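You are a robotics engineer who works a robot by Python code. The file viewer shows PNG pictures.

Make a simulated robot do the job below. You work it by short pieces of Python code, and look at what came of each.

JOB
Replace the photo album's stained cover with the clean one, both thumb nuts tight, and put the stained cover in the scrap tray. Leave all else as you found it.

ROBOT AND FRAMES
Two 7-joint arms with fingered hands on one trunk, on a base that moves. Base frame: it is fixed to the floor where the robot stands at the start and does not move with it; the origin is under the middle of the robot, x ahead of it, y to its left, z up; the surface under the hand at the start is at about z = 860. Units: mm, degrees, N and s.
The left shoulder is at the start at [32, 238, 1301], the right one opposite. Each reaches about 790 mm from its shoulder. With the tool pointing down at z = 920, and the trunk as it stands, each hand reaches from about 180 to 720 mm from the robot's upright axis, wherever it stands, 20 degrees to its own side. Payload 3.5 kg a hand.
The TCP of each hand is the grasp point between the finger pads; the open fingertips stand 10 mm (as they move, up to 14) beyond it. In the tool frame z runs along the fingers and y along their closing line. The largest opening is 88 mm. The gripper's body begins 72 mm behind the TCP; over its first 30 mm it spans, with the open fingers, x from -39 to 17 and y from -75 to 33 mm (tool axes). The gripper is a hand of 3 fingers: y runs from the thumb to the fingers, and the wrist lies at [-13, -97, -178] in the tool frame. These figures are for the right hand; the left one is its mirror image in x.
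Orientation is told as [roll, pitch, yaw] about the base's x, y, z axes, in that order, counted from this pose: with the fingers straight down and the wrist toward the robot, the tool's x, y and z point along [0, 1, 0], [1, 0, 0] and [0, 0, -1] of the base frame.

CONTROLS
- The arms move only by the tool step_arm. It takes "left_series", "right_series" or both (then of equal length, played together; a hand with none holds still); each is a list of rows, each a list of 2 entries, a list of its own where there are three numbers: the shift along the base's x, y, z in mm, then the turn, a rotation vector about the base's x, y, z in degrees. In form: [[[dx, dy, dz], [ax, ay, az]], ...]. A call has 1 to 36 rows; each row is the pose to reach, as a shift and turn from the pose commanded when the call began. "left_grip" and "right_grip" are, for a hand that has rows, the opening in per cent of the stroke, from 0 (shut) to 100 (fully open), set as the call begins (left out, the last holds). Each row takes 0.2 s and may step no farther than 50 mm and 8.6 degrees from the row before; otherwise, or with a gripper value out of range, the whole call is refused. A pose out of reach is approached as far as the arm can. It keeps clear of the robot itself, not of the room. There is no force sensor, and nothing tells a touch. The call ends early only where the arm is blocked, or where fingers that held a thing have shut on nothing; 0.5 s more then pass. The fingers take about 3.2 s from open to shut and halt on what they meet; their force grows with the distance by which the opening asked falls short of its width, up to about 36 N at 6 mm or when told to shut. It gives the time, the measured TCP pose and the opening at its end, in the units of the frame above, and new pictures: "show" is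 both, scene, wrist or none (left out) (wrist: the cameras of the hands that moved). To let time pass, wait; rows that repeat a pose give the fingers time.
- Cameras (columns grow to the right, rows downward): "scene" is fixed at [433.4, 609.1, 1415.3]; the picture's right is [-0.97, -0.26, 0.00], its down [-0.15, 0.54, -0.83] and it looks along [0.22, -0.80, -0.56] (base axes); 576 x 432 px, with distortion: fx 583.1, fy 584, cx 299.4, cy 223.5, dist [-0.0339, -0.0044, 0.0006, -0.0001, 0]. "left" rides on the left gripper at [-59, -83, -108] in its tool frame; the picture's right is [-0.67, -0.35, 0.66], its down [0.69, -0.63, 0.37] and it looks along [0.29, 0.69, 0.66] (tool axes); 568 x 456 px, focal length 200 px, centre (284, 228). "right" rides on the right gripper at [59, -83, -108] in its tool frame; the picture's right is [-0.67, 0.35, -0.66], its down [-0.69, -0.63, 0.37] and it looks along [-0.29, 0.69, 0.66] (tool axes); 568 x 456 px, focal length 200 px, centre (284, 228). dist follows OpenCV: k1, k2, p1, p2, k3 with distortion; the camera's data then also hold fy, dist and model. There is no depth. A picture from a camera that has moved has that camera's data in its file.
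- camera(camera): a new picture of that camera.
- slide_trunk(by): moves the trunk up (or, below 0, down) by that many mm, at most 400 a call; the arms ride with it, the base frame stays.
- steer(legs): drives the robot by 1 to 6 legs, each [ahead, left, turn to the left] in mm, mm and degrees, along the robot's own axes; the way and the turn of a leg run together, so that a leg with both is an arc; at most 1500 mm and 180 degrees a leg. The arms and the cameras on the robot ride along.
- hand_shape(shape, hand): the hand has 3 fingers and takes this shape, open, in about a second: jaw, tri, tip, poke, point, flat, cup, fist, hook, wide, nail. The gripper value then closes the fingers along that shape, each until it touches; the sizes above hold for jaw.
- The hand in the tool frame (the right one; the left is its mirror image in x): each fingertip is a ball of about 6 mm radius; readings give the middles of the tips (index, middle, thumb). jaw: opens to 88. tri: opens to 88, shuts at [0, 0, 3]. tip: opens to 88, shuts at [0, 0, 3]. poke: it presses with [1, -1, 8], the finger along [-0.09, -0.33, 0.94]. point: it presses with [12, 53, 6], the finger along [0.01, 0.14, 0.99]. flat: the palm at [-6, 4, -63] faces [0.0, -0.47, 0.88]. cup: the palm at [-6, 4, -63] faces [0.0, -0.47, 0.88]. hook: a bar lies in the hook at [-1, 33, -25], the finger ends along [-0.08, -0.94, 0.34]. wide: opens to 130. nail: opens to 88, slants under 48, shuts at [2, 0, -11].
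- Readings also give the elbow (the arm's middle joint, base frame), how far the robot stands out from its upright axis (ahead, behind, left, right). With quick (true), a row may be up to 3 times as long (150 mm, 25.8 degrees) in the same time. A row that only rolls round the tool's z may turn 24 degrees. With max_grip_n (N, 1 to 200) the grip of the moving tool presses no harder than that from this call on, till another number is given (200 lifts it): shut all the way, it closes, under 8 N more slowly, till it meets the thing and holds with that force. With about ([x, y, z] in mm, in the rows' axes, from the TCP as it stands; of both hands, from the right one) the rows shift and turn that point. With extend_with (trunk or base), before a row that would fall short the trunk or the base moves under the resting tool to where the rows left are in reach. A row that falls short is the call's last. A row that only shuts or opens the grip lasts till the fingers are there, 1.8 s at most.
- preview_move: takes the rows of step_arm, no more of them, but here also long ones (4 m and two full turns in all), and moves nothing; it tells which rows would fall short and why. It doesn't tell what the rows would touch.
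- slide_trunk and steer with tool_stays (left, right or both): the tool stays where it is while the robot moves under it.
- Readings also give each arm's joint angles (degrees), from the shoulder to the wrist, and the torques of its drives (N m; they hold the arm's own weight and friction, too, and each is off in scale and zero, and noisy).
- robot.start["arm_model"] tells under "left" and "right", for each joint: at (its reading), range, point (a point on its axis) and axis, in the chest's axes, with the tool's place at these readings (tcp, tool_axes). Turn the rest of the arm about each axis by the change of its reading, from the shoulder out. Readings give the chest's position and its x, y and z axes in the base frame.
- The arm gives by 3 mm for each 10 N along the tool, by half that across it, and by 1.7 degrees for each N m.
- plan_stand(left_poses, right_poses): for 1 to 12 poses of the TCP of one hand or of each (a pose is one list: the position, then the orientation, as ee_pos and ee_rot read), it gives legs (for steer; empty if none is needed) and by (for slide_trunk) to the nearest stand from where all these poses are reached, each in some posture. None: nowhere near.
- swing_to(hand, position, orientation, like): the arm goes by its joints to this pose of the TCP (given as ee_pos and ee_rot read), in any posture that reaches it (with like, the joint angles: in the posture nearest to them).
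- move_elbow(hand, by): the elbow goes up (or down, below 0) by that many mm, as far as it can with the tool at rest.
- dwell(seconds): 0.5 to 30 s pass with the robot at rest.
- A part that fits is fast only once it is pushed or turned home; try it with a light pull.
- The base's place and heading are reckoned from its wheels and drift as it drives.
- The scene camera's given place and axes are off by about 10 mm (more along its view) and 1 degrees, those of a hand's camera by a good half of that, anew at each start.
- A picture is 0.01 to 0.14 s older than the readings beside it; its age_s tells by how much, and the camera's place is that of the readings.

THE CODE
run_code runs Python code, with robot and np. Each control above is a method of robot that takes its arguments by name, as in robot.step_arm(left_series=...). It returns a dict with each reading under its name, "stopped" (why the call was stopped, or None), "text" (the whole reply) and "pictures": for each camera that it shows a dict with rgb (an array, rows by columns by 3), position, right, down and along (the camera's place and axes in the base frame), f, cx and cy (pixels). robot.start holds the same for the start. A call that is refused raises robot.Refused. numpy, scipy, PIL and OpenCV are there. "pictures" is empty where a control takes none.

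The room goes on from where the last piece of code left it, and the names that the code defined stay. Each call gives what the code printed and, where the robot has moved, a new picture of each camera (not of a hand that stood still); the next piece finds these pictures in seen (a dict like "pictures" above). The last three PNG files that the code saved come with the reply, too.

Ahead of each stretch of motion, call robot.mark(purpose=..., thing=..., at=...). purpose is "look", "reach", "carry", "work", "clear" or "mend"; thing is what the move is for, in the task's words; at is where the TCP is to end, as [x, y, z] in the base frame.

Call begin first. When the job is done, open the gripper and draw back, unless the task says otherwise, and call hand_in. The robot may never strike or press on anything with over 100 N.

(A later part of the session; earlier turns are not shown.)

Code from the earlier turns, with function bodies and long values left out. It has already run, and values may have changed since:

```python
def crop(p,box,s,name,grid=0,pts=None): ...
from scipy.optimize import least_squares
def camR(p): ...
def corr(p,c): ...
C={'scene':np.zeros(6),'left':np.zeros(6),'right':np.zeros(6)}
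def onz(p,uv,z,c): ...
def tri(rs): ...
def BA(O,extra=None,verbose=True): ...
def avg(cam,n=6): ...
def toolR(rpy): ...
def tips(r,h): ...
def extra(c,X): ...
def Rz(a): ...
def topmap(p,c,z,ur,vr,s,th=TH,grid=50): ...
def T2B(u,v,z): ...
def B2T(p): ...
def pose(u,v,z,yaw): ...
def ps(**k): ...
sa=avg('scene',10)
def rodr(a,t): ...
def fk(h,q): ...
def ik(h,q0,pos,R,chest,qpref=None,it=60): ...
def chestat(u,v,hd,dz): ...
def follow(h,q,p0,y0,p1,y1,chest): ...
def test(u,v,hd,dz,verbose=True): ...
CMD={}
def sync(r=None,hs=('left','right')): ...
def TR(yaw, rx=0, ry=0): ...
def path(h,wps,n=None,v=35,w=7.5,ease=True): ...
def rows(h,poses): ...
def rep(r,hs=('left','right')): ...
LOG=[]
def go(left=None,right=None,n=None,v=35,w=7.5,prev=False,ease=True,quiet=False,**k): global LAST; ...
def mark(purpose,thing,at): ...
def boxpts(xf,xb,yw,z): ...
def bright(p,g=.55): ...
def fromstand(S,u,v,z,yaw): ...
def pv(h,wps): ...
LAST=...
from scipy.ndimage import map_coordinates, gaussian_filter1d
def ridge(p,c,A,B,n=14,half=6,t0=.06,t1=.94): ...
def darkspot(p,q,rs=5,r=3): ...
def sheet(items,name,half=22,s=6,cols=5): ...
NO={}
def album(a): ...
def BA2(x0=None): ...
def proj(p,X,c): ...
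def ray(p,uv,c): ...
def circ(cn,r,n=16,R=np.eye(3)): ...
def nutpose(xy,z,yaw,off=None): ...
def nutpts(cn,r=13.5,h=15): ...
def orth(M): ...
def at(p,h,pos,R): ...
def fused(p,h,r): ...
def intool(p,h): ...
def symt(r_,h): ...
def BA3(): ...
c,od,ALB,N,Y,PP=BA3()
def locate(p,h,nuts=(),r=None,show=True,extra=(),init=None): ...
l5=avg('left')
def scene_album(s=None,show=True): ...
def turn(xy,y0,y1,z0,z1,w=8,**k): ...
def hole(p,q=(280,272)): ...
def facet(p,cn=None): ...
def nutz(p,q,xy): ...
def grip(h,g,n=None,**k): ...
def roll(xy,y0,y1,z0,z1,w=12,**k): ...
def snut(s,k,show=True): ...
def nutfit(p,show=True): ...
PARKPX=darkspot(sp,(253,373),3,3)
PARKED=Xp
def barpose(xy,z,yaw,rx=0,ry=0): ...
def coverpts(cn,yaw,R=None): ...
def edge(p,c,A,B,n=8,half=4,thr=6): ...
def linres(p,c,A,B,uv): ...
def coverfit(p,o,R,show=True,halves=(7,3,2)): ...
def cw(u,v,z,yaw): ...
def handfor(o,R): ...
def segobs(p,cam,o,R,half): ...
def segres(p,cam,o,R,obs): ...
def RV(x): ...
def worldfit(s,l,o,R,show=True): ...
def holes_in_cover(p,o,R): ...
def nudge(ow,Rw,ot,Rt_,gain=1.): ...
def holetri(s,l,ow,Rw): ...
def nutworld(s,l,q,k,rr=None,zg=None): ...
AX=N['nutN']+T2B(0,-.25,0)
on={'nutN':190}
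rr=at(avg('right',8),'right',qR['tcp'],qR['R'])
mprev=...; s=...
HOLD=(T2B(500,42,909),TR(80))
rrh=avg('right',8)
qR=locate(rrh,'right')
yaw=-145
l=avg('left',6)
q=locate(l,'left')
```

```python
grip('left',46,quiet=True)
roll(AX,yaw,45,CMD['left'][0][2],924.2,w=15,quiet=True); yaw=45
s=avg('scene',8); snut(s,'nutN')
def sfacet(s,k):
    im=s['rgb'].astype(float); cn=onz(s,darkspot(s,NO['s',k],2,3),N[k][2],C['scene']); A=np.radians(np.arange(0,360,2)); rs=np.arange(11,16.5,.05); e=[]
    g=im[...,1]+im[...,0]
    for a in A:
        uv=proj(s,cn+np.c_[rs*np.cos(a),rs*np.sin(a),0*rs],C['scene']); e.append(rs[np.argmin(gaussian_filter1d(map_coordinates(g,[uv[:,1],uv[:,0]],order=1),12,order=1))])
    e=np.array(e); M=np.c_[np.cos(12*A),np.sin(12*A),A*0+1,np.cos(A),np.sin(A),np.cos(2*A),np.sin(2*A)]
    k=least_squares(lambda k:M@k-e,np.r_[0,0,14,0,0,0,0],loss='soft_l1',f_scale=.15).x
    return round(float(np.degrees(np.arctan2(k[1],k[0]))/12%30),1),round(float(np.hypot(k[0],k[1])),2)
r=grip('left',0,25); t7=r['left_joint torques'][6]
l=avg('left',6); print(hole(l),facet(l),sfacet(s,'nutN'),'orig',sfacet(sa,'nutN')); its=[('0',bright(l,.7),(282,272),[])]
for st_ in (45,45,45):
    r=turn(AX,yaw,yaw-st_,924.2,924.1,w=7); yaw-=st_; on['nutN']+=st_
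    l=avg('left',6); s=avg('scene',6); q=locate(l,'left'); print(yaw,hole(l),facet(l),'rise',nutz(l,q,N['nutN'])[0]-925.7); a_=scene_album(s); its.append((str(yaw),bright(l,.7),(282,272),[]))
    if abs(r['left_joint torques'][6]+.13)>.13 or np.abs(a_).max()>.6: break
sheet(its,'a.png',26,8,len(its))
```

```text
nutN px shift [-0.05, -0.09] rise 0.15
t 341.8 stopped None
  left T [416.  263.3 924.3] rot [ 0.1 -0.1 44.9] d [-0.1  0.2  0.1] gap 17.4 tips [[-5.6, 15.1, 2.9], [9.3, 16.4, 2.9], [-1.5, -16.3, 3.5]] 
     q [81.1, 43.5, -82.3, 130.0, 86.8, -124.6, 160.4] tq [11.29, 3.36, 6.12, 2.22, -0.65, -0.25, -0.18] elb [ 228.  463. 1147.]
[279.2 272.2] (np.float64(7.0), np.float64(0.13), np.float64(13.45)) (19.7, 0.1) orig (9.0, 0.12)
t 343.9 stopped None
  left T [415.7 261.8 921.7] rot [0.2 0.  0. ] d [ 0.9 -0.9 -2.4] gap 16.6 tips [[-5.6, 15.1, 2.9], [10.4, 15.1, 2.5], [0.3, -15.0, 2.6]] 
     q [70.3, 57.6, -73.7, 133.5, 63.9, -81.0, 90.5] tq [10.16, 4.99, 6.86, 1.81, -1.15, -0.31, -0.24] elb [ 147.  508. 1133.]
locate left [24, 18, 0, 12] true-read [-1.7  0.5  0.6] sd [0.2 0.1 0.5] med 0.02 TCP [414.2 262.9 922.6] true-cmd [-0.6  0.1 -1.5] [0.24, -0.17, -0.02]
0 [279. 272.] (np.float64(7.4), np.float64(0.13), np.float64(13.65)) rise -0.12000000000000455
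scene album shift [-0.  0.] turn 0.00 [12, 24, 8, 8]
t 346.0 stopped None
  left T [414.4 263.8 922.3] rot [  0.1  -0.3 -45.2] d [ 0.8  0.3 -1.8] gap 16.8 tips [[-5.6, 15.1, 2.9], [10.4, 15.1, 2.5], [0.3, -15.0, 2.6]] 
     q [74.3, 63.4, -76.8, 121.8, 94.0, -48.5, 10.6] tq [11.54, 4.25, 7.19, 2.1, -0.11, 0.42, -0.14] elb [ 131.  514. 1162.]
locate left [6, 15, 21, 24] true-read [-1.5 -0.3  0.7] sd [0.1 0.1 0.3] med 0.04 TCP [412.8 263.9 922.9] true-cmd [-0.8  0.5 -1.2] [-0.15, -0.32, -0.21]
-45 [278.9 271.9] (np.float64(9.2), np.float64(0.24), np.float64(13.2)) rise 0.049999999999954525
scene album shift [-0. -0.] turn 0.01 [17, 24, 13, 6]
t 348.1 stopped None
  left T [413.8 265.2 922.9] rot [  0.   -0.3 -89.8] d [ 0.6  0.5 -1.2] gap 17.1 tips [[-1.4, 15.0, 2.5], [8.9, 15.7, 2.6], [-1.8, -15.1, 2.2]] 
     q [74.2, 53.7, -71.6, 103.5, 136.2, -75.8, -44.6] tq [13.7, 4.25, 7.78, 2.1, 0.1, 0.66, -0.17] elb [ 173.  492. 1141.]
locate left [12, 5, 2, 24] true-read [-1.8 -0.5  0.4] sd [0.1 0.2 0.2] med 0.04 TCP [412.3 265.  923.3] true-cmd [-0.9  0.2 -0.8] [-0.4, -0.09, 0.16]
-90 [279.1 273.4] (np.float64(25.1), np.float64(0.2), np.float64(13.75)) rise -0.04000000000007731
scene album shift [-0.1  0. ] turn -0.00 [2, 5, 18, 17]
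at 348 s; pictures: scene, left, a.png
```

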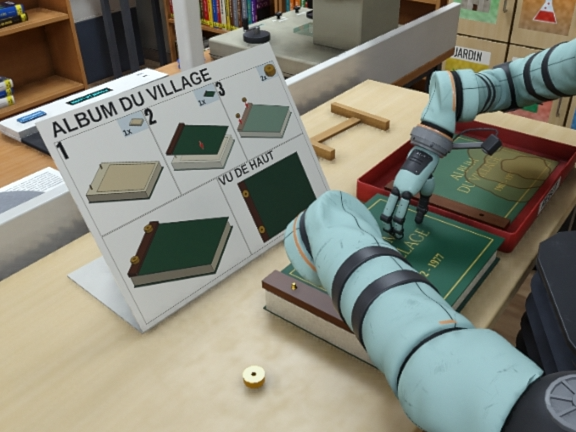

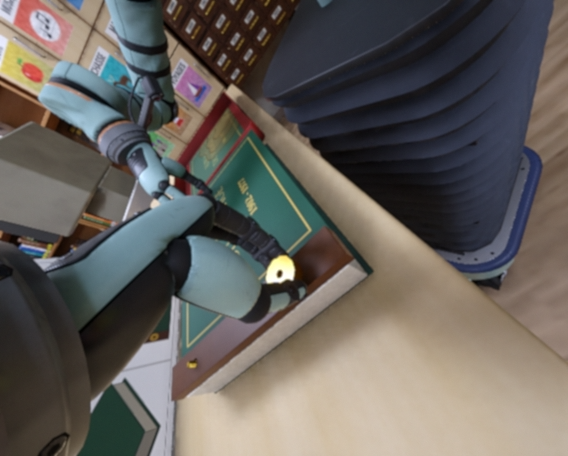

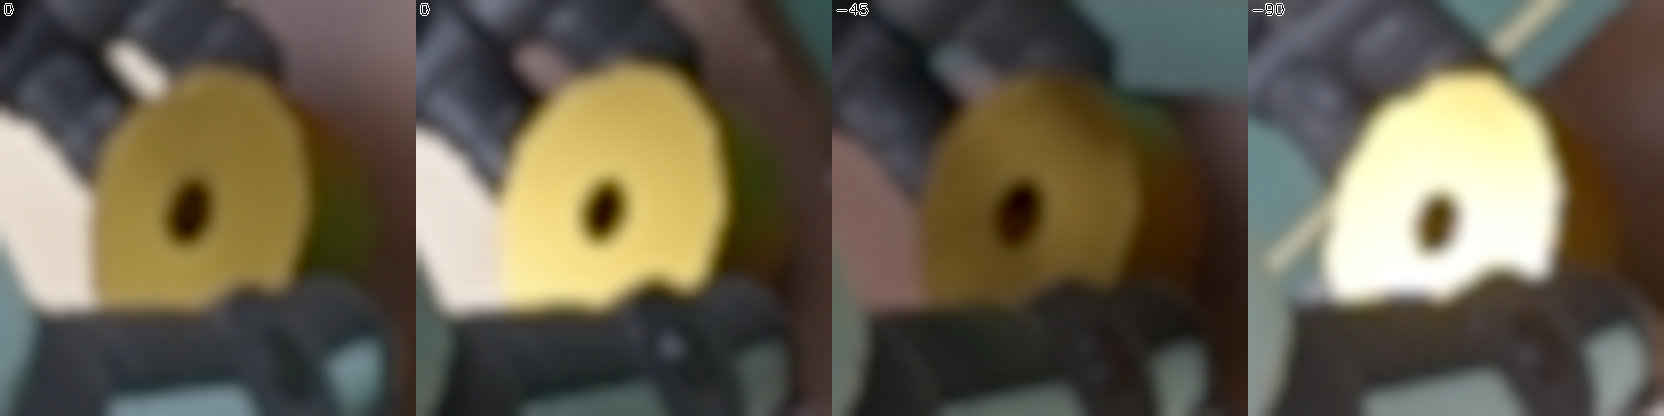

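```python
its=[its[-1]]
for st_ in (20,20):
    r=turn(AX,yaw,yaw-st_,924.1,924.1,w=4,left_grip=0,max_grip_n=34); yaw-=st_; on['nutN']+=st_
    l=avg('left',8); s=avg('scene',6); q=locate(l,'left'); print(yaw,hole(l),facet(l),'rise',nutz(l,q,N['nutN'])[0]-925.7); a_=scene_album(s); its.append((str(yaw),bright(l,.7),(282,272),[]))
    if np.abs(a_).max()>.6: break
rT=r
sheet(its,'a.png',26,8,len(its))
```

```text
t 349.8 stopped None
  left T [414.  265.7 922.5] rot [   0.3   -0.2 -110. ] d [ 0.7  0.3 -1.6] gap 14.2 tips [[-3.9, 14.2, 2.8], [8.7, 16.2, 2.4], [0.6, -16.3, 3.6]] 
     q [76.4, 48.1, -72.1, 96.2, 146.0, -92.1, -56.7] tq [14.05, 3.32, 7.4, 1.39, -0.15, 0.37, -0.31] elb [ 198.  482. 1136.]
locate left [13, 14, 0, 24] true-read [-1.9  0.4  0.7] sd [0.1 0.1 0.2] med 0.05 TCP [411.3 266.4 923.2] true-cmd [-2.   1.  -0.9] [-0.32, -0.19, 0.34]
-110 [277.9 274.6] (np.float64(6.3), np.float64(0.15), np.float64(13.6)) rise -0.12000000000000455
scene album shift [-0.1  0. ] turn -0.02 [4, 6, 19, 17]
t 351.5 stopped None
  left T [413.  267.8 923. ] rot [   0.3   -0.1 -130.4] d [-0.8  2.  -1.1] gap 14.0 tips [[-3.9, 14.2, 2.8], [11.1, 14.5, 2.8], [-3.4, -14.0, 2.2]] 
     q [80.9, 42.6, -75.6, 90.1, 154.1, -106.6, -66.9] tq [14.72, 2.51, 7.29, 1.56, 0.19, 0.47, -0.26] elb [ 231.  461. 1142.]
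locate left [13, 20, 0, 0] true-read [-0.8 -0.6 -0.4] sd [0.5 0.8 0.5] med 0.04 TCP [413.  266.9 922.7] true-cmd [-0.7  1.  -1.4] [-0.34, 0.0, -0.28]
-130 [278.2 274.5] (np.float64(19.7), np.float64(0.14), np.float64(13.35)) rise -0.20000000000004547
scene album shift [-0.1  0. ] turn -0.00 [2, 7, 18, 13]
at 351 s; pictures: scene, left, a.png
```

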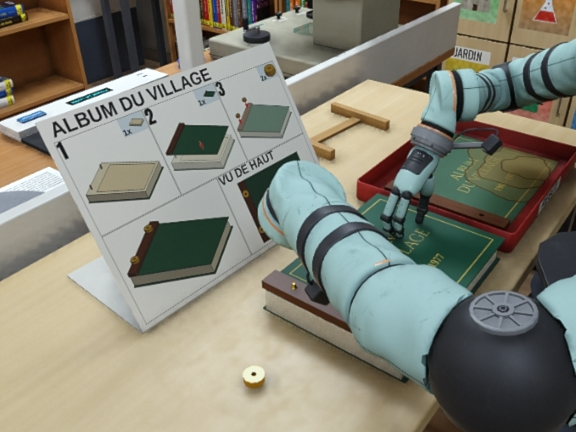

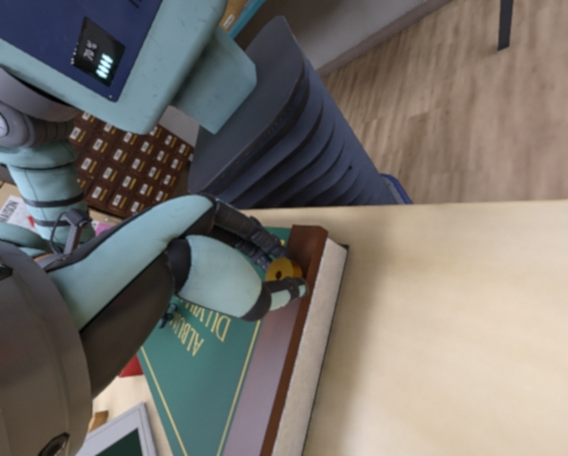

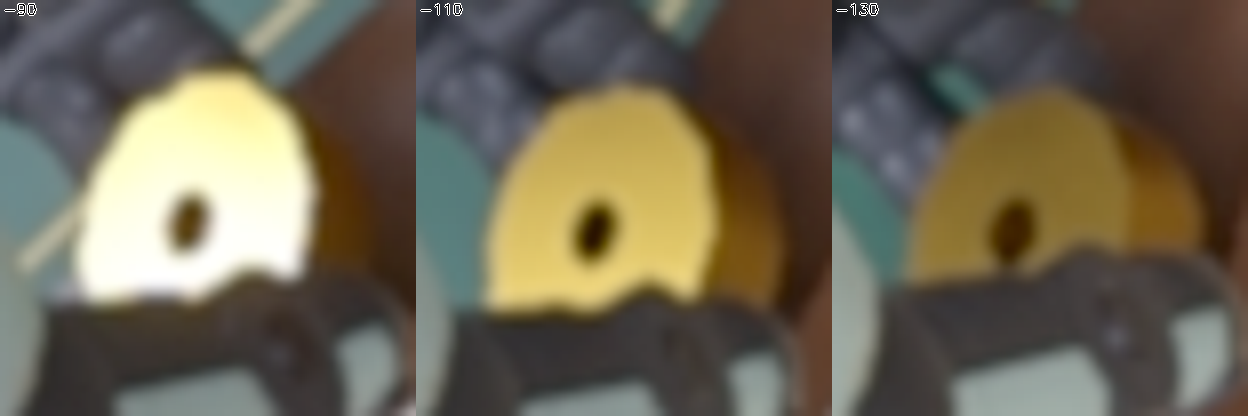

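```python
mark('clear','near thumb nut',nutpose(N['nutN'],948,-125)[0])
r=grip('left',50)
l=avg('left',8); print(hole(l),facet(l))
mark('reach','far thumb nut',nutpose(PARKED,872.5,0)[0])
PK=PARKED-T2B(1.0,-.4,0)
r=go(left=[nutpose(AX,946,-128),nutpose(T2B(470,340,0),944,-60),nutpose(PK,912,-5),nutpose(PK,890,0)],v=22,w=8.3)
l=avg('left',6); s17=avg('scene',12); scene_album(s17); snut(s17,'nutN'); print(sfacet(s17,'nutN'),'parked px',darkspot(s17,PARKPX,2,3)-PARKPX)
q=locate(l,'left'); h_=darkspot(l,proj(q,PARKED,C['left']),4,4); Xq=onz(q,h_,PARKED[2],C['left']); print('nut in tool',q['R'].T@(Xq-q['tcp']),q['R'].T@(PARKED-q['tcp']))
```

```text
t 353.1 stopped None
  left T [413.9 266.3 923. ] rot [   0.2   -0.1 -130.3] d [ 0.1  0.5 -1.1] gap 44.3 tips [[-5.6, 27.1, 3.8], [8.2, 28.1, 3.4], [0.4, -29.0, 1.7]] 
     q [80.9, 42.5, -75.6, 90.2, 154.0, -106.4, -66.8] tq [13.37, 3.66, 6.5, 1.92, 0.31, 0.21, -0.13] elb [ 230.  463. 1145.]
[279.2 274. ] (np.float64(22.4), np.float64(0.15), np.float64(13.4))
t 357.2 stopped None
  left T [520.8 385.5 888.3] rot [0. 0. 0.] d [ 1.3  1.4 -1.7] gap 44.3 tips [[-5.6, 27.1, 3.8], [8.2, 28.1, 3.4], [0.4, -29.0, 1.7]] 
     q [80.9, 56.5, -87.1, 98.7, 70.9, -46.3, 56.9] tq [13.03, 4.44, 6.66, 1.83, -0.29, 0.25, -0.15] elb [ 174.  501. 1168.]
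scene album shift [-0.1  0. ] turn 0.02 [0, 17, 18, 21]
nutN px shift [3.85, -1.03] rise 2.44
(17.2, 0.17) parked px [ 0. -0.]
locate left [11, 3, 0, 0] true-read [-0.7 -0.8 -0.3] sd [0.6 0.7 0.6] med 0.25 TCP [520.5 384.1 888.4] true-cmd [ 0.9 -0.  -1.6] [0.05, -0.17, -0.17]
nut in tool [ 1.7  0.6 14.6] [ 1.4  0.2 14.6]
at 357 s; pictures: scene, left
```

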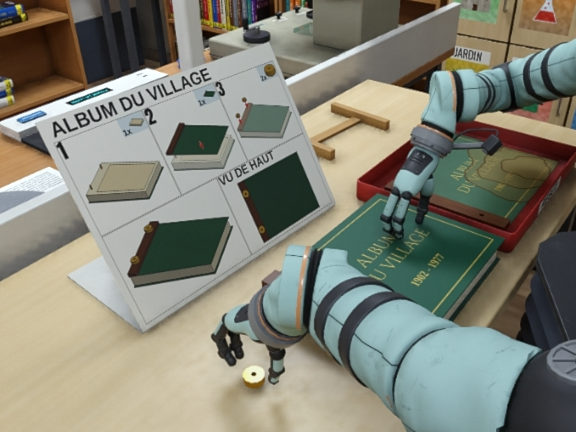

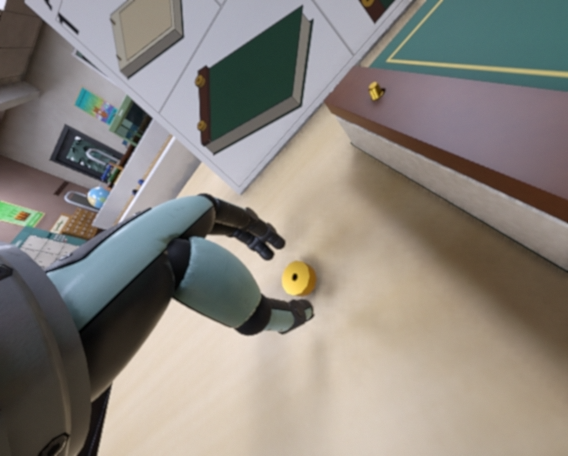

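```python
r=go(left=[nutpose(PK,872.6,0)],v=8,left_grip=44,quiet=True)
r=grip('left',0,10)
l=avg('left',6); print(hole(l)); nutfit(l)
AXF=N['nutF']+T2B(-.1,-.4,0)
mark('carry','far thumb nut',nutpose(AXF,927.5,65)[0])
if 17<r['left_finger_gap']<25:
    r=go(left=[nutpose(PK,896,0)],v=8,quiet=True); l=avg('left',4); print(hole(l))
    if np.linalg.norm(hole(l)-[279.6,273])<2.5:
        r=go(left=[nutpose(T2B(524,375,0),925,12),nutpose(T2B(538,320,0),947,42),nutpose(AXF,945,65),nutpose(AXF,936,65)],v=22)
s=avg('scene',8); l=avg('left',8); rr=avg('right',8); qR=locate(rr,'right'); scene_album(s); q=locate(l,'left'); Xn=nutworld(s,l,q,'nutF',qR); print(hole(l)); nutfit(l)
sheet([('s',s,(293,277),[]),('l',bright(l,.7),(288,274),[]),('r',bright(rr,.7),proj(qR,N['nutF'],C['right']),[])],'a.png',28,8,3)
```

```text
t 360.1 stopped None
  left T [519.4 384.8 871.2] rot [ 0.1  0.  -0.1] d [-0.2  0.7 -1.4] gap 22.8 tips [[-4.8, 17.0, 3.5], [9.8, 16.6, 3.2], [-1.9, -16.8, 1.8]] 
     q [78.9, 55.4, -87.1, 97.4, 68.4, -45.1, 56.9] tq [13.13, 4.29, 6.82, 1.83, -0.35, 0.31, -0.13] elb [ 172.  496. 1155.]
[280.2 271.2]
nut top in tool [ 1.7  1.5 -1.7] axis tilt (x,y) deg [-1.8  0.3]
[280.7 271.9]
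t 364.1 stopped None
  left T [553.2 262.7 934.6] rot [ 0.3  0.  65. ] d [ 0.7 -0.4 -1.4] gap 20.4 tips [[-4.8, 16.3, 2.9], [9.0, 14.6, 3.1], [-0.2, -16.3, 2.5]] 
     q [100.5, 24.8, -94.0, 89.6, 98.5, -108.2, 157.9] tq [13.81, 4.06, 6.43, 1.17, -0.74, -0.1, -0.17] elb [ 309.  371. 1209.]
locate right [24, 5, 14, 20] true-read [-1.8 -0.8  0.9] sd [0.1 0.  0.1] med 0.02 TCP [498.7  41.6 911.7] true-cmd [-1.3 -0.4  2.7] [0.27, 0.08, -0.02]
scene album shift [-0.   0.1] turn -0.02 [18, 18, 0, 15]
locate left [18, 8, 0, 0] true-read [-1.6  0.1 -0. ] sd [0.2 0.4 0.9] med 0.02 TCP [552.5 262.9 934.2] true-cmd [-0.  -0.1 -1.8] [0.24, 0.26, 0.05]
nut top - seat (scene+left) [0.62, -1.15, 11.37] [0.02, 0.02] in tool [ 0.9 -0.  -2.8]
   scene+right [-0.37, 0.24, 12.89] [0.12, 0.12]
[280.6 271.9]
nut top in tool [ 1.6  0.9 -1.5] axis tilt (x,y) deg [-1.6  1.4]
at 364 s; pictures: scene, left, a.png
```

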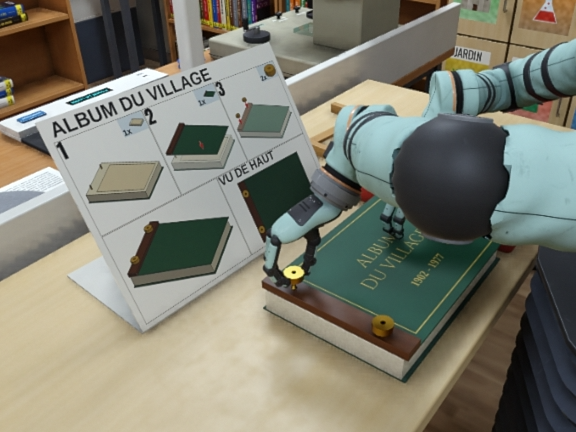

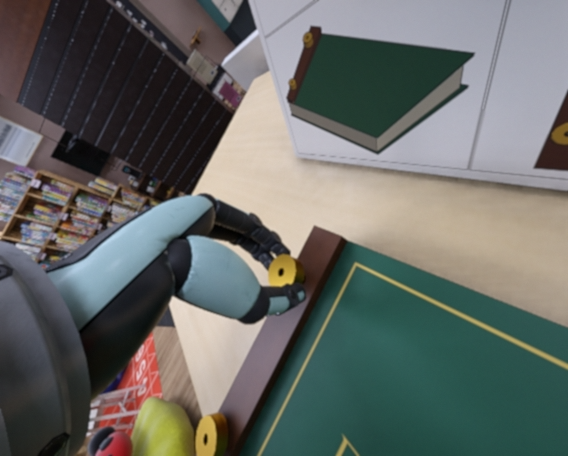

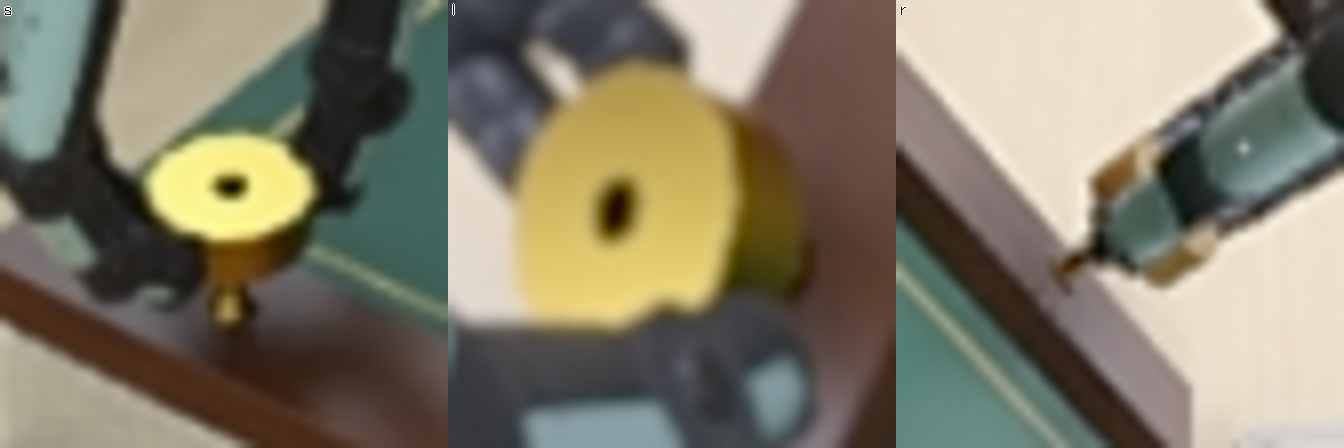

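```python
snut(s,'nutN'); print(sfacet(s,'nutN'))
q=locate(l,'left',[N['nutN']]); Xn=nutworld(s,l,q,'nutF')
d=Xn-N['nutF']; d[2]=0
if np.linalg.norm(d)<2.2:
    AXF=AXF-d
    r=go(left=[nutpose(AXF,933.5,65)],n=2,quiet=True)
    s=avg('scene',8); l=avg('left',8); q=locate(l,'left',[N['nutN']]); Xn=nutworld(s,l,q,'nutF'); d=Xn-N['nutF']; d[2]=0
    if np.linalg.norm(d)<1.0:
        AXF=AXF-d*.7
        r=go(left=[nutpose(AXF,932.5,65),nutpose(AXF,927.2,65)],v=1.8)
s=avg('scene',8); l=avg('left',8); rr=avg('right',8); scene_album(s); q=locate(l,'left'); Xn=nutworld(s,l,q,'nutF'); print(hole(l)); snut(s,'nutF')
sheet([('s',s,(293,277),[]),('l',bright(l,.7),(288,274),[]),('r',bright(rr,.7),proj(qR,N['nutF'],C['right']),[])],'a.png',28,8,3)
```

```text
nutN px shift [-0.17, 0.22] rise -0.38
(17.0, 0.03)
locate left [18, 8, 0, 0] true-read [-1.6 -0.1  0.3] sd [0.1 0.1 0.3] med 0.01 TCP [552.5 262.7 934.6] true-cmd [-0.  -0.3 -1.4] [0.23, 0.28, 0.06]
nut top - seat (scene+left) [0.56, -1.08, 11.45] [0.03, 0.03] in tool [ 1.   0.2 -2.6]
locate left [18, 8, 0, 0] true-read [-1.   0.5  0.2] sd [0.1 0.1 0.3] med 0.03 TCP [551.8 263.8 932.9] true-cmd [-0.1 -0.3 -0.6] [0.17, 0.2, -0.05]
nut top - seat (scene+left) [-0.15, 0.18, 9.62] [0.03, 0.03] in tool [ 1.2  0.3 -2.4]
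t 366.3 stopped None
  left T [551.9 263.2 926.1] rot [ 0.2 -0.1 65. ] d [-0.1 -0.7 -1.1] gap 21.3 tips [[-4.8, 16.3, 2.9], [9.0, 14.6, 3.1], [-0.5, -17.4, 1.6]] 
     q [99.6, 24.7, -94.3, 89.4, 97.2, -107.5, 157.7] tq [13.35, 3.79, 6.27, 0.62, -1.04, -0.11, -0.12] elb [ 312.  373. 1204.]
scene album shift [-0.   0.1] turn -0.03 [17, 18, 0, 16]
locate left [18, 6, 0, 0] true-read [-0.7  0.7  0.3] sd [0.2 0.4 0.9] med 0.01 TCP [551.7 264.1 926.7] true-cmd [-0.3  0.1 -0.5] [0.26, 0.13, -0.13]
nut top - seat (scene+left) [-0.09, 0.21, 3.96] [0.04, 0.04] in tool [ 0.9  0.2 -3. ]
[280.3 271.7]
nutF px shift [-0.12, -2.2] rise 3.75
at 366 s; pictures: scene, left, a.png
```

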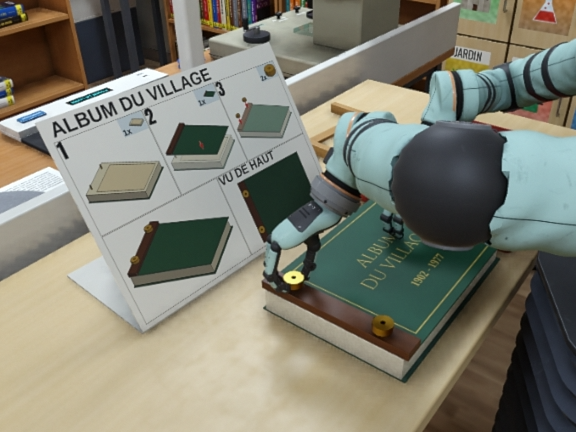

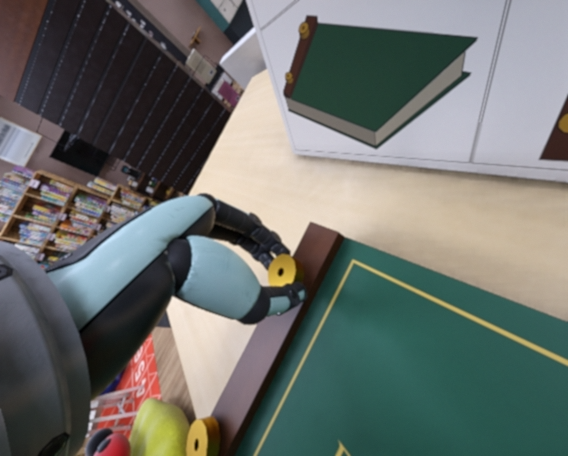

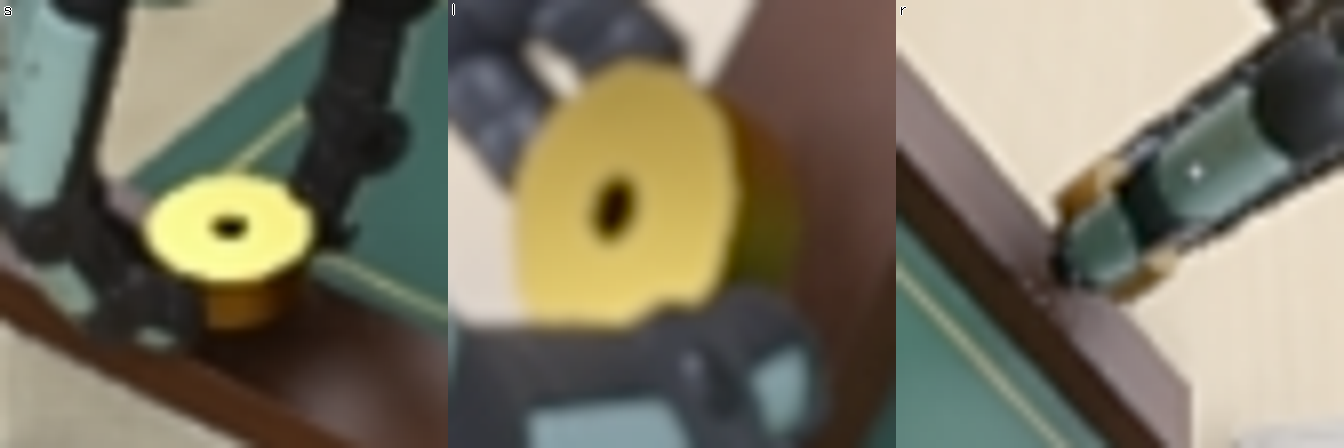

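```python
NOFF=np.array([1.3,0.2,0]); AX=N['nutF']+T2B(-.2,0,0)
mark('work','far thumb nut',nutpose(N['nutF'],924,-125)[0])
r=turn(AX,65,-125,927.2,926.4,w=8.4); on['nutF']=190; yaw=-125
l=avg('left',6); q=locate(l,'left',[N['nutN']]); z_=nutz(l,q,N['nutF']); print(hole(l),'rise',z_[0]-925.7,z_[1])
mprev=3.9
if z_[0]-925.7<3.95 and z_[1]<.6:
  for i in range(8):
    grip('left',46,quiet=True)
    z=924.2+max(mprev-.5,0)
    roll(AX,yaw,62,CMD['left'][0][2],z,w=15,quiet=True); yaw=62
    s=avg('scene',6); m0=snut(s,'nutF'); a_=scene_album(s,False); print('turned',on['nutF'],'album',a_,LAST['left_joint angles'])
    if on['nutF']>1300 or not 0.1<mprev-m0<1.0 or np.abs(a_).max()>0.8: break
    mprev=m0
    grip('left',0,10,quiet=True)
    r=turn(AX,62,-128,z,924.2+m0-.7,w=10,quiet=True); yaw=-128; on['nutF']+=190
l=avg('left',4)
sheet([('before',sa,(293,280),[]),('now',s,(293,280),[]),('l',l,(282,272),[])],'a.png',28,8,3)
```

```text
t 371.8 stopped None
  left T [552.2 265.  925.1] rot [   0.3   -0.3 -125.3] d [ 2.3 -0.3 -1.3] gap 22.2 tips [[-4.8, 16.3, 2.9], [9.7, 16.3, 3.4], [-0.5, -17.4, 1.6]] 
     q [86.1, 10.0, -57.2, 29.3, 152.3, -135.3, -68.1] tq [16.26, 3.4, 3.37, 2.56, -0.2, 0.15, -0.19] elb [ 328.  327. 1129.]
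locate left [17, 0, 0, 24] true-read [-1.3  0.5  1. ] sd [0.8 0.3 0.5] med 0.04 TCP [550.6 265.9 926.5] true-cmd [0.7 0.6 0.1] [-0.33, -0.01, -0.34]
[279.7 272.2] rise 3.3899999999999864 0.72
at 372 s; pictures: scene, left, a.png
```

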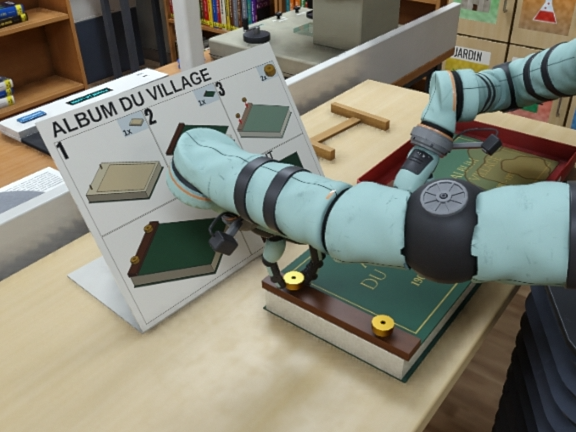

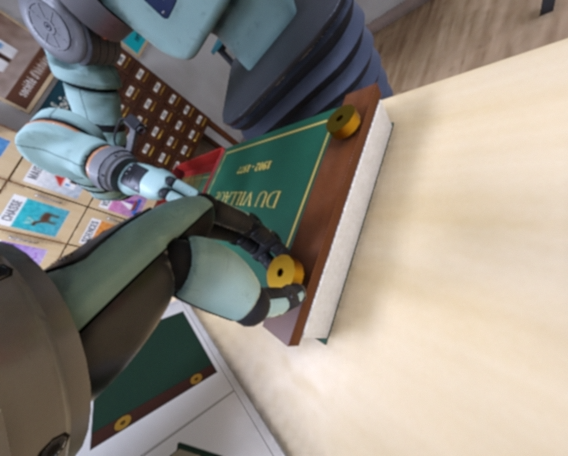

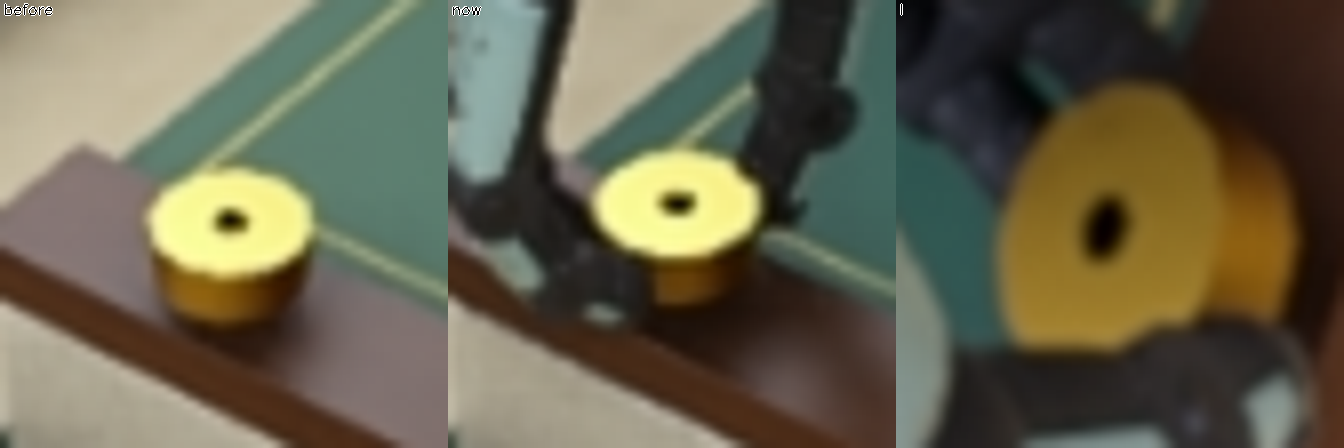

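```python
s=avg('scene',10); m=snut(s,'nutF'); snut(s,'nutN'); print(sfacet(s,'nutN'),sfacet(sa,'nutN'))
if m<3.6:
  for i in range(8):
    grip('left',46,quiet=True)
    z=924.2+max(mprev-.5,0)
    roll(AX,yaw,65,CMD['left'][0][2],z,w=15,quiet=True); yaw=65
    s=avg('scene',6); m0=snut(s,'nutF'); a_=scene_album(s,False); print('turned',on['nutF'],'album',a_,LAST['left_joint angles'])
    if on['nutF']>1300 or not 0.1<mprev-m0<1.0 or np.abs(a_).max()>0.8: break
    mprev=m0
    grip('left',0,10,quiet=True)
    r=turn(AX,65,-125,z,924.2+m0-.7,w=10,quiet=True); yaw=-125; on['nutF']+=190
l=avg('left',4)
sheet([('before',sa,(293,280),[]),('now',s,(293,280),[]),('l',l,(282,272),[])],'a.png',28,8,3)
```

```text
nutF px shift [-0.15, -1.99] rise 3.39
nutN px shift [-0.14, 0.08] rise -0.15
(8.6, 0.1) (9.0, 0.12)
nutF px shift [-0.15, -2.0] rise 3.40
turned 190 album [0. 0. 0.] [81.0, 22.0, -71.3, 89.2, 90.8, -132.8, 159.7]
nutF px shift [-0.07, -1.72] rise 2.93
turned 380 album [-0.  0.  0.] [82.3, 22.7, -73.0, 89.5, 91.0, -130.4, 159.6]
nutF px shift [-0.05, -1.31] rise 2.23
turned 570 album [0. 0. 0.] [78.7, 21.3, -68.3, 89.3, 89.8, -135.5, 159.7]
nutF px shift [-0.12, -1.06] rise 1.81
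turned 760 album [-0.  0.  0.] [82.4, 22.7, -73.0, 89.4, 91.6, -130.9, 160.1]
nutF px shift [-0.01, -0.71] rise 1.21
turned 950 album [-0.  0.  0.] [79.1, 21.5, -69.0, 89.5, 90.0, -135.1, 160.2]
nutF px shift [-0.14, -0.36] rise 0.62
turned 1140 album [-0. -0.  0.] [81.5, 22.4, -72.2, 89.4, 90.9, -131.6, 159.9]
nutF px shift [-0.02, -0.12] rise 0.21
turned 1330 album [-0. -0.  0.] [79.5, 21.5, -69.7, 89.2, 89.8, -134.3, 159.8]
at 444 s; pictures: scene, left, a.png
```

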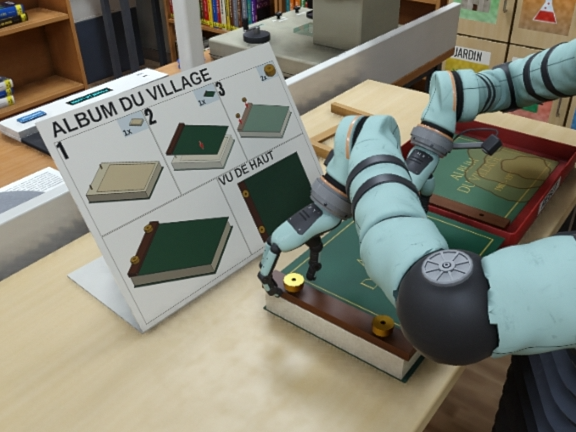

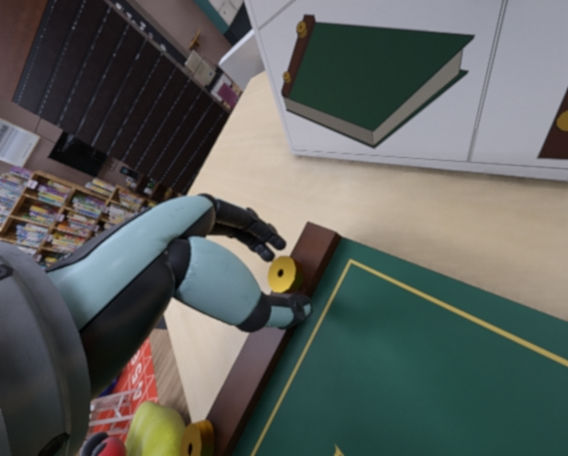

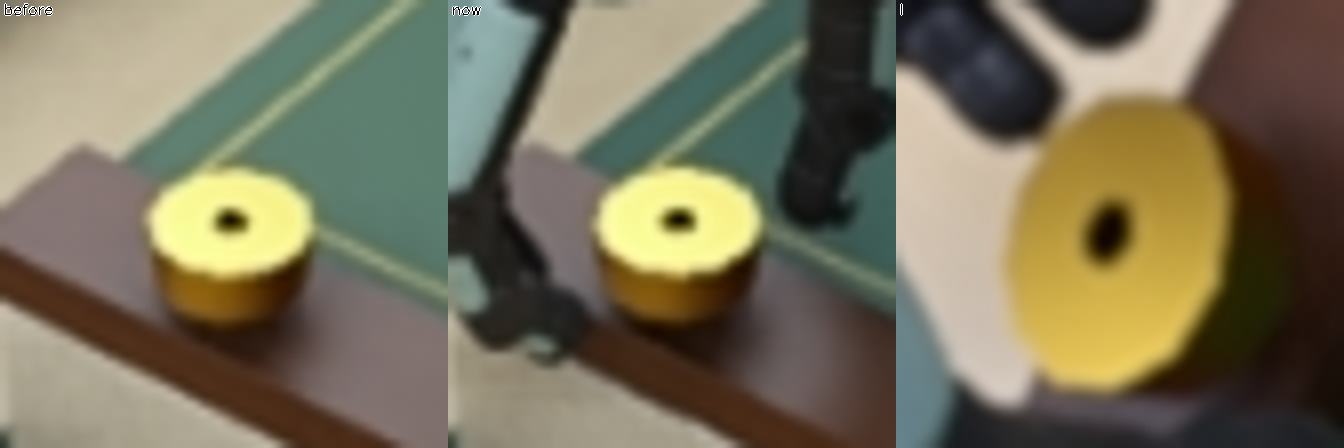

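```python
r=grip('left',0,25)
l=avg('left',6); print(hole(l),facet(l),sfacet(s,'nutF'),'orig',sfacet(sa,'nutF')); its=[('65',bright(l,.7),(282,272),[])]
for st_,F,w_ in ((135,25,8),(20,34,4),(20,34,4)):
    r=turn(AX,yaw,yaw-st_,924.2,924.1,w=w_,left_grip=0,max_grip_n=F); yaw-=st_; on['nutF']+=st_
    l=avg('left',8); s=avg('scene',6); q=locate(l,'left'); print(yaw,hole(l),facet(l),'rise',nutz(l,q,N['nutF'])[0]-925.7); a_=scene_album(s); its.append((str(yaw),bright(l,.7),(282,272),[]))
    if np.abs(a_).max()>.6: break
print('original phase at yaw -108',facet(l5))
sheet(its,'a.png',26,6,len(its))
```

```text
t 446.0 stopped None
  left T [553.9 263.1 921.9] rot [ 0.2 -0.4 64.8] d [ 2.  -0.5 -2.4] gap 18.1 tips [[-5.9, 16.2, 2.7], [8.6, 15.4, 3.0], [-0.3, -15.8, 2.1]] 
     q [79.4, 21.5, -69.7, 89.2, 89.8, -134.4, 159.7] tq [13.29, 3.41, 6.41, 2.49, -0.68, -0.47, -0.14] elb [ 298.  381. 1101.]
[278.6 271.8] (np.float64(27.3), np.float64(0.17), np.float64(13.68)) (14.2, 0.08) orig (11.2, 0.21)
t 450.0 stopped None
  left T [549.6 263.5 922.1] rot [  0.2  -0.6 -69.8] d [ 0.  -0.6 -2. ] gap 17.5 tips [[-4.8, 15.1, 3.0], [8.6, 15.4, 3.0], [1.8, -15.8, 1.5]] 
     q [71.3, 31.9, -55.0, 74.2, 122.6, -84.1, -29.7] tq [16.55, 4.11, 7.43, 1.92, -0.93, 0.61, -0.32] elb [ 245.  432. 1090.]
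locate left [22, 21, 15, 16] true-read [-2.8  0.4  0.4] sd [0.1 0.1 0.1] med 0.07 TCP [547.7 264.  922.4] true-cmd [-1.8 -0.1 -1.7] [-0.44, -0.42, 0.32]
-70 [277.7 273.1] (np.float64(2.0), np.float64(0.18), np.float64(13.65)) rise -0.2900000000000773
scene album shift [-0.1 -0.1] turn -0.02 [0, 13, 19, 20]
t 451.9 stopped None
  left T [551.2 266.5 921.7] rot [ -0.1  -0.1 -89.8] d [ 1.7  1.9 -2.4] gap 16.7 tips [[-4.4, 14.4, 3.6], [8.4, 15.0, 2.4], [-0.2, -16.5, 2.1]] 
     q [75.4, 25.4, -54.7, 60.5, 135.0, -101.4, -45.4] tq [16.76, 3.22, 6.79, 2.71, 0.02, 0.44, -0.31] elb [ 278.  402. 1094.]
locate left [19, 14, 11, 24] true-read [-2.7 -1.2  0.6] sd [0.2 0.1 0.1] med 0.04 TCP [548.5 264.7 922.2] true-cmd [-1.1  0.1 -1.9] [0.02, 0.06, 0.48]
-90 [278.2 272.9] (np.float64(29.1), np.float64(0.18), np.float64(13.9)) rise -0.14000000000010004
scene album shift [-0.2 -0. ] turn 0.04 [0, 13, 19, 11]
t 453.6 stopped None
  left T [550.4 266.2 921.6] rot [   0.3    0.  -110. ] d [ 0.7  1.2 -2.5] gap 17.1 tips [[-5.1, 13.4, 2.7], [8.9, 15.5, 2.3], [-3.6, -14.6, 2.0]] 
     q [80.4, 17.6, -55.2, 45.1, 144.5, -120.0, -58.4] tq [17.29, 3.02, 5.36, 3.39, 0.57, 0.51, -0.31] elb [ 306.  367. 1113.]
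locate left [17, 2, 2, 24] true-read [-1.7 -0.3  1.1] sd [0.2 0.1 0.2] med 0.06 TCP [549.4 265.5 922.5] true-cmd [-0.3  0.5 -1.6] [-0.27, -0.06, 0.24]
-110 [278.5 272.8] (np.float64(15.5), np.float64(0.16), np.float64(13.9)) rise 0.15999999999996817
scene album shift [-0.2  0.1] turn 0.04 [4, 8, 14, 0]
original phase at yaw -108 (np.float64(14.4), np.float64(0.18), np.float64(13.8))
at 454 s; pictures: scene, left, a.png
```

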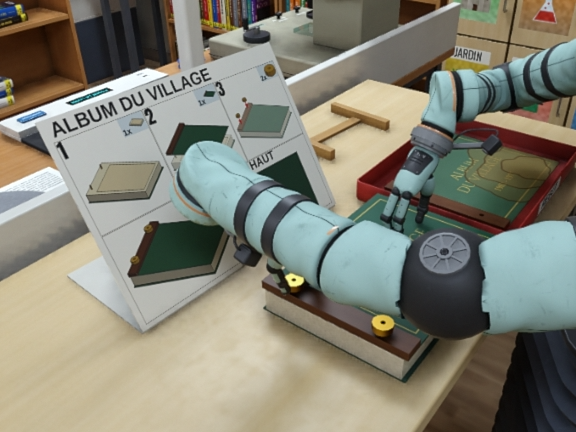

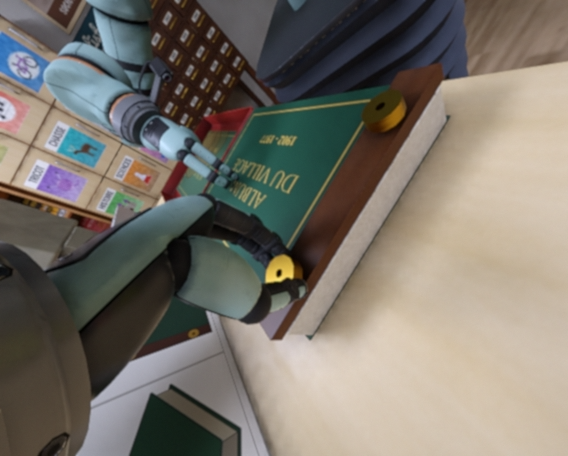

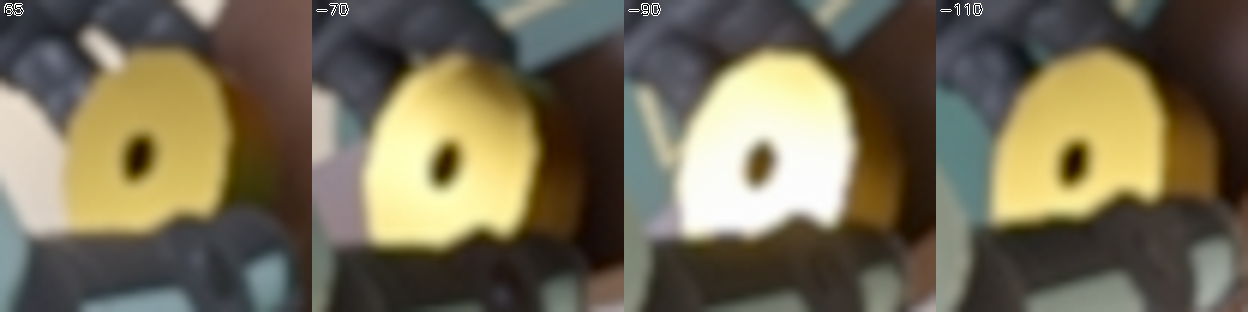

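```python
r=turn(AX,yaw,-128,924.1,924.1,w=3.5); on['nutF']+=18; yaw=-128
l=avg('left',10); s=avg('scene',12); print(yaw,hole(l),facet(l)); a_=scene_album(s); snut(s,'nutF'); snut(s,'nutN'); print(sfacet(s,'nutF'),sfacet(s,'nutN'))
sheet([its[-1],('-128',bright(l,.7),(282,272),[])],'a.png',26,8,2)
```

```text
t 455.2 stopped None
  left T [551.5 267.8 921. ] rot [  -0.1   -0.4 -127.8] d [ 1.5  2.4 -3.1] gap 16.5 tips [[-5.3, 15.4, 2.6], [11.8, 13.7, 2.4], [-4.1, -13.9, 2.4]] 
     q [87.5, 6.5, -55.6, 21.9, 151.6, -139.4, -71.0] tq [18.51, 1.4, 3.89, 3.58, 0.89, 0.81, -0.5] elb [ 336.  307. 1132.]
-128 [277.3 272.4] (np.float64(13.0), np.float64(0.2), np.float64(13.55))
scene album shift [ 0.1 -0. ] turn -0.10 [15, 4, 0, 15]
nutF px shift [-0.23, -0.03] rise 0.06
nutN px shift [-0.43, -0.01] rise -0.07
(15.2, 0.14) (5.6, 0.07)
at 455 s; pictures: scene, left, a.png
```

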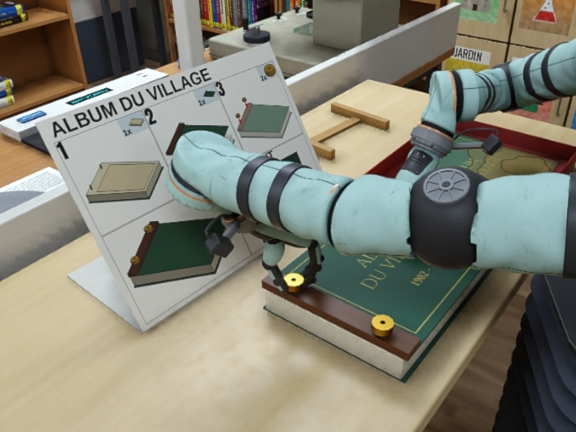

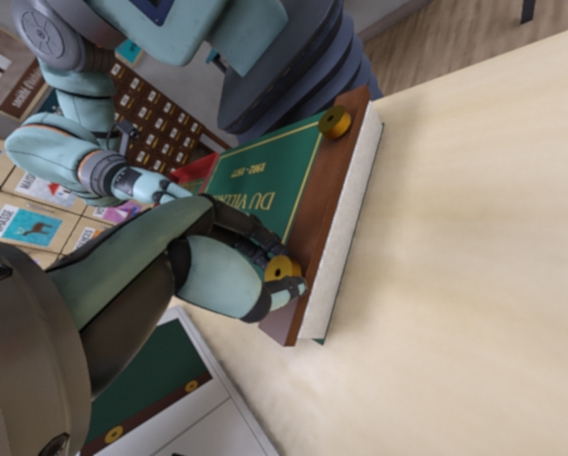

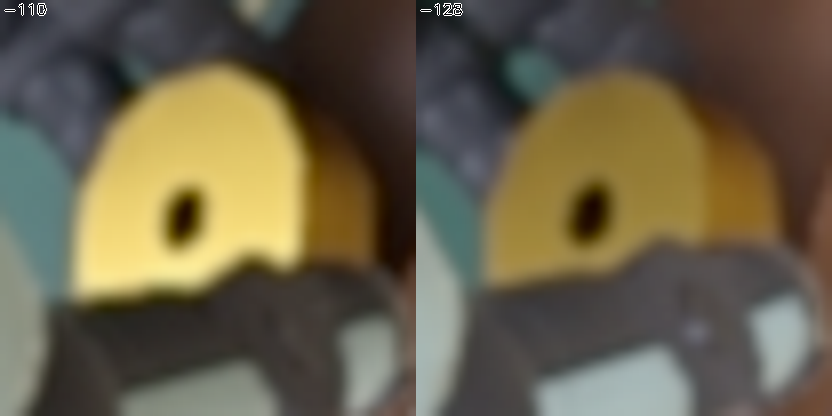

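```python
rF=r; rNo=[x for x in LOG if abs(x['time_s']-353.1)<.06][0]
r=grip('left',50); rFo=r
l=avg('left',10); s=avg('scene',12); print(hole(l),facet(l)); a_=scene_album(s); snut(s,'nutF'); snut(s,'nutN'); print(sfacet(s,'nutF'),sfacet(s,'nutN'))
def wrench(a,b):
    p,Rt,pts,ax=fk('left',a['left_joint angles']); cR=np.array(a['chest axes']).T
    J=np.vstack([cR@np.cross(ax,p-pts).T/1000,cR@ax.T]); d=np.array(a['left_joint torques'])-b['left_joint torques']; w=1/np.r_[.7,.7,.4,.4,.15,.12,.03]
    A=J.T*w[:,None]; x=np.linalg.lstsq(A,d*w,rcond=None)[0]; sd=np.sqrt(np.diag(np.linalg.inv(A.T@A))); print('F',B2T(x[:3]),'M',x[3:].round(2).tolist(),'sd',sd.round(2).tolist())
wrench(rT,rNo); wrench(rF,rFo)
sheet([('orig F',sa,(293,280),[]),('now F',s,(293,280),[]),('l',bright(l,.7),(282,272),[]),('orig N',sa,(383,322),[]),('now N',s,(383,322),[])],'a.png',22,9,3)
```

```text
t 457.1 stopped None
  left T [552.  265.9 921.8] rot [  -0.1   -0.2 -128.1] d [ 2.   0.6 -2.3] gap 44.0 tips [[-4.7, 27.2, 2.5], [9.7, 27.9, 3.1], [-0.4, -29.4, 2.3]] 
     q [87.4, 6.8, -55.7, 23.1, 151.6, -139.3, -70.5] tq [15.87, 3.26, 3.05, 2.82, 0.18, 0.19, -0.12] elb [ 338.  309. 1132.]
[279.3 272.1] (np.float64(6.4), np.float64(0.09), np.float64(13.55))
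scene album shift [ 0.1 -0. ] turn -0.10 [13, 5, 0, 16]
nutF px shift [-0.29, -0.04] rise 0.09
nutN px shift [-0.44, -0.01] rise -0.06
(18.4, 0.15) (4.7, 0.06)
F [ 5.8 -2.   0.2] M [0.4, 0.4, -0.33] sd [2.63, 1.77, 1.18, 0.32, 0.56, 0.26]
F [28.9  1.2 -1.2] M [0.71, 4.52, -1.64] sd [18.22, 3.99, 2.77, 0.62, 3.47, 1.08]
at 457 s; pictures: scene, left, a.png
```

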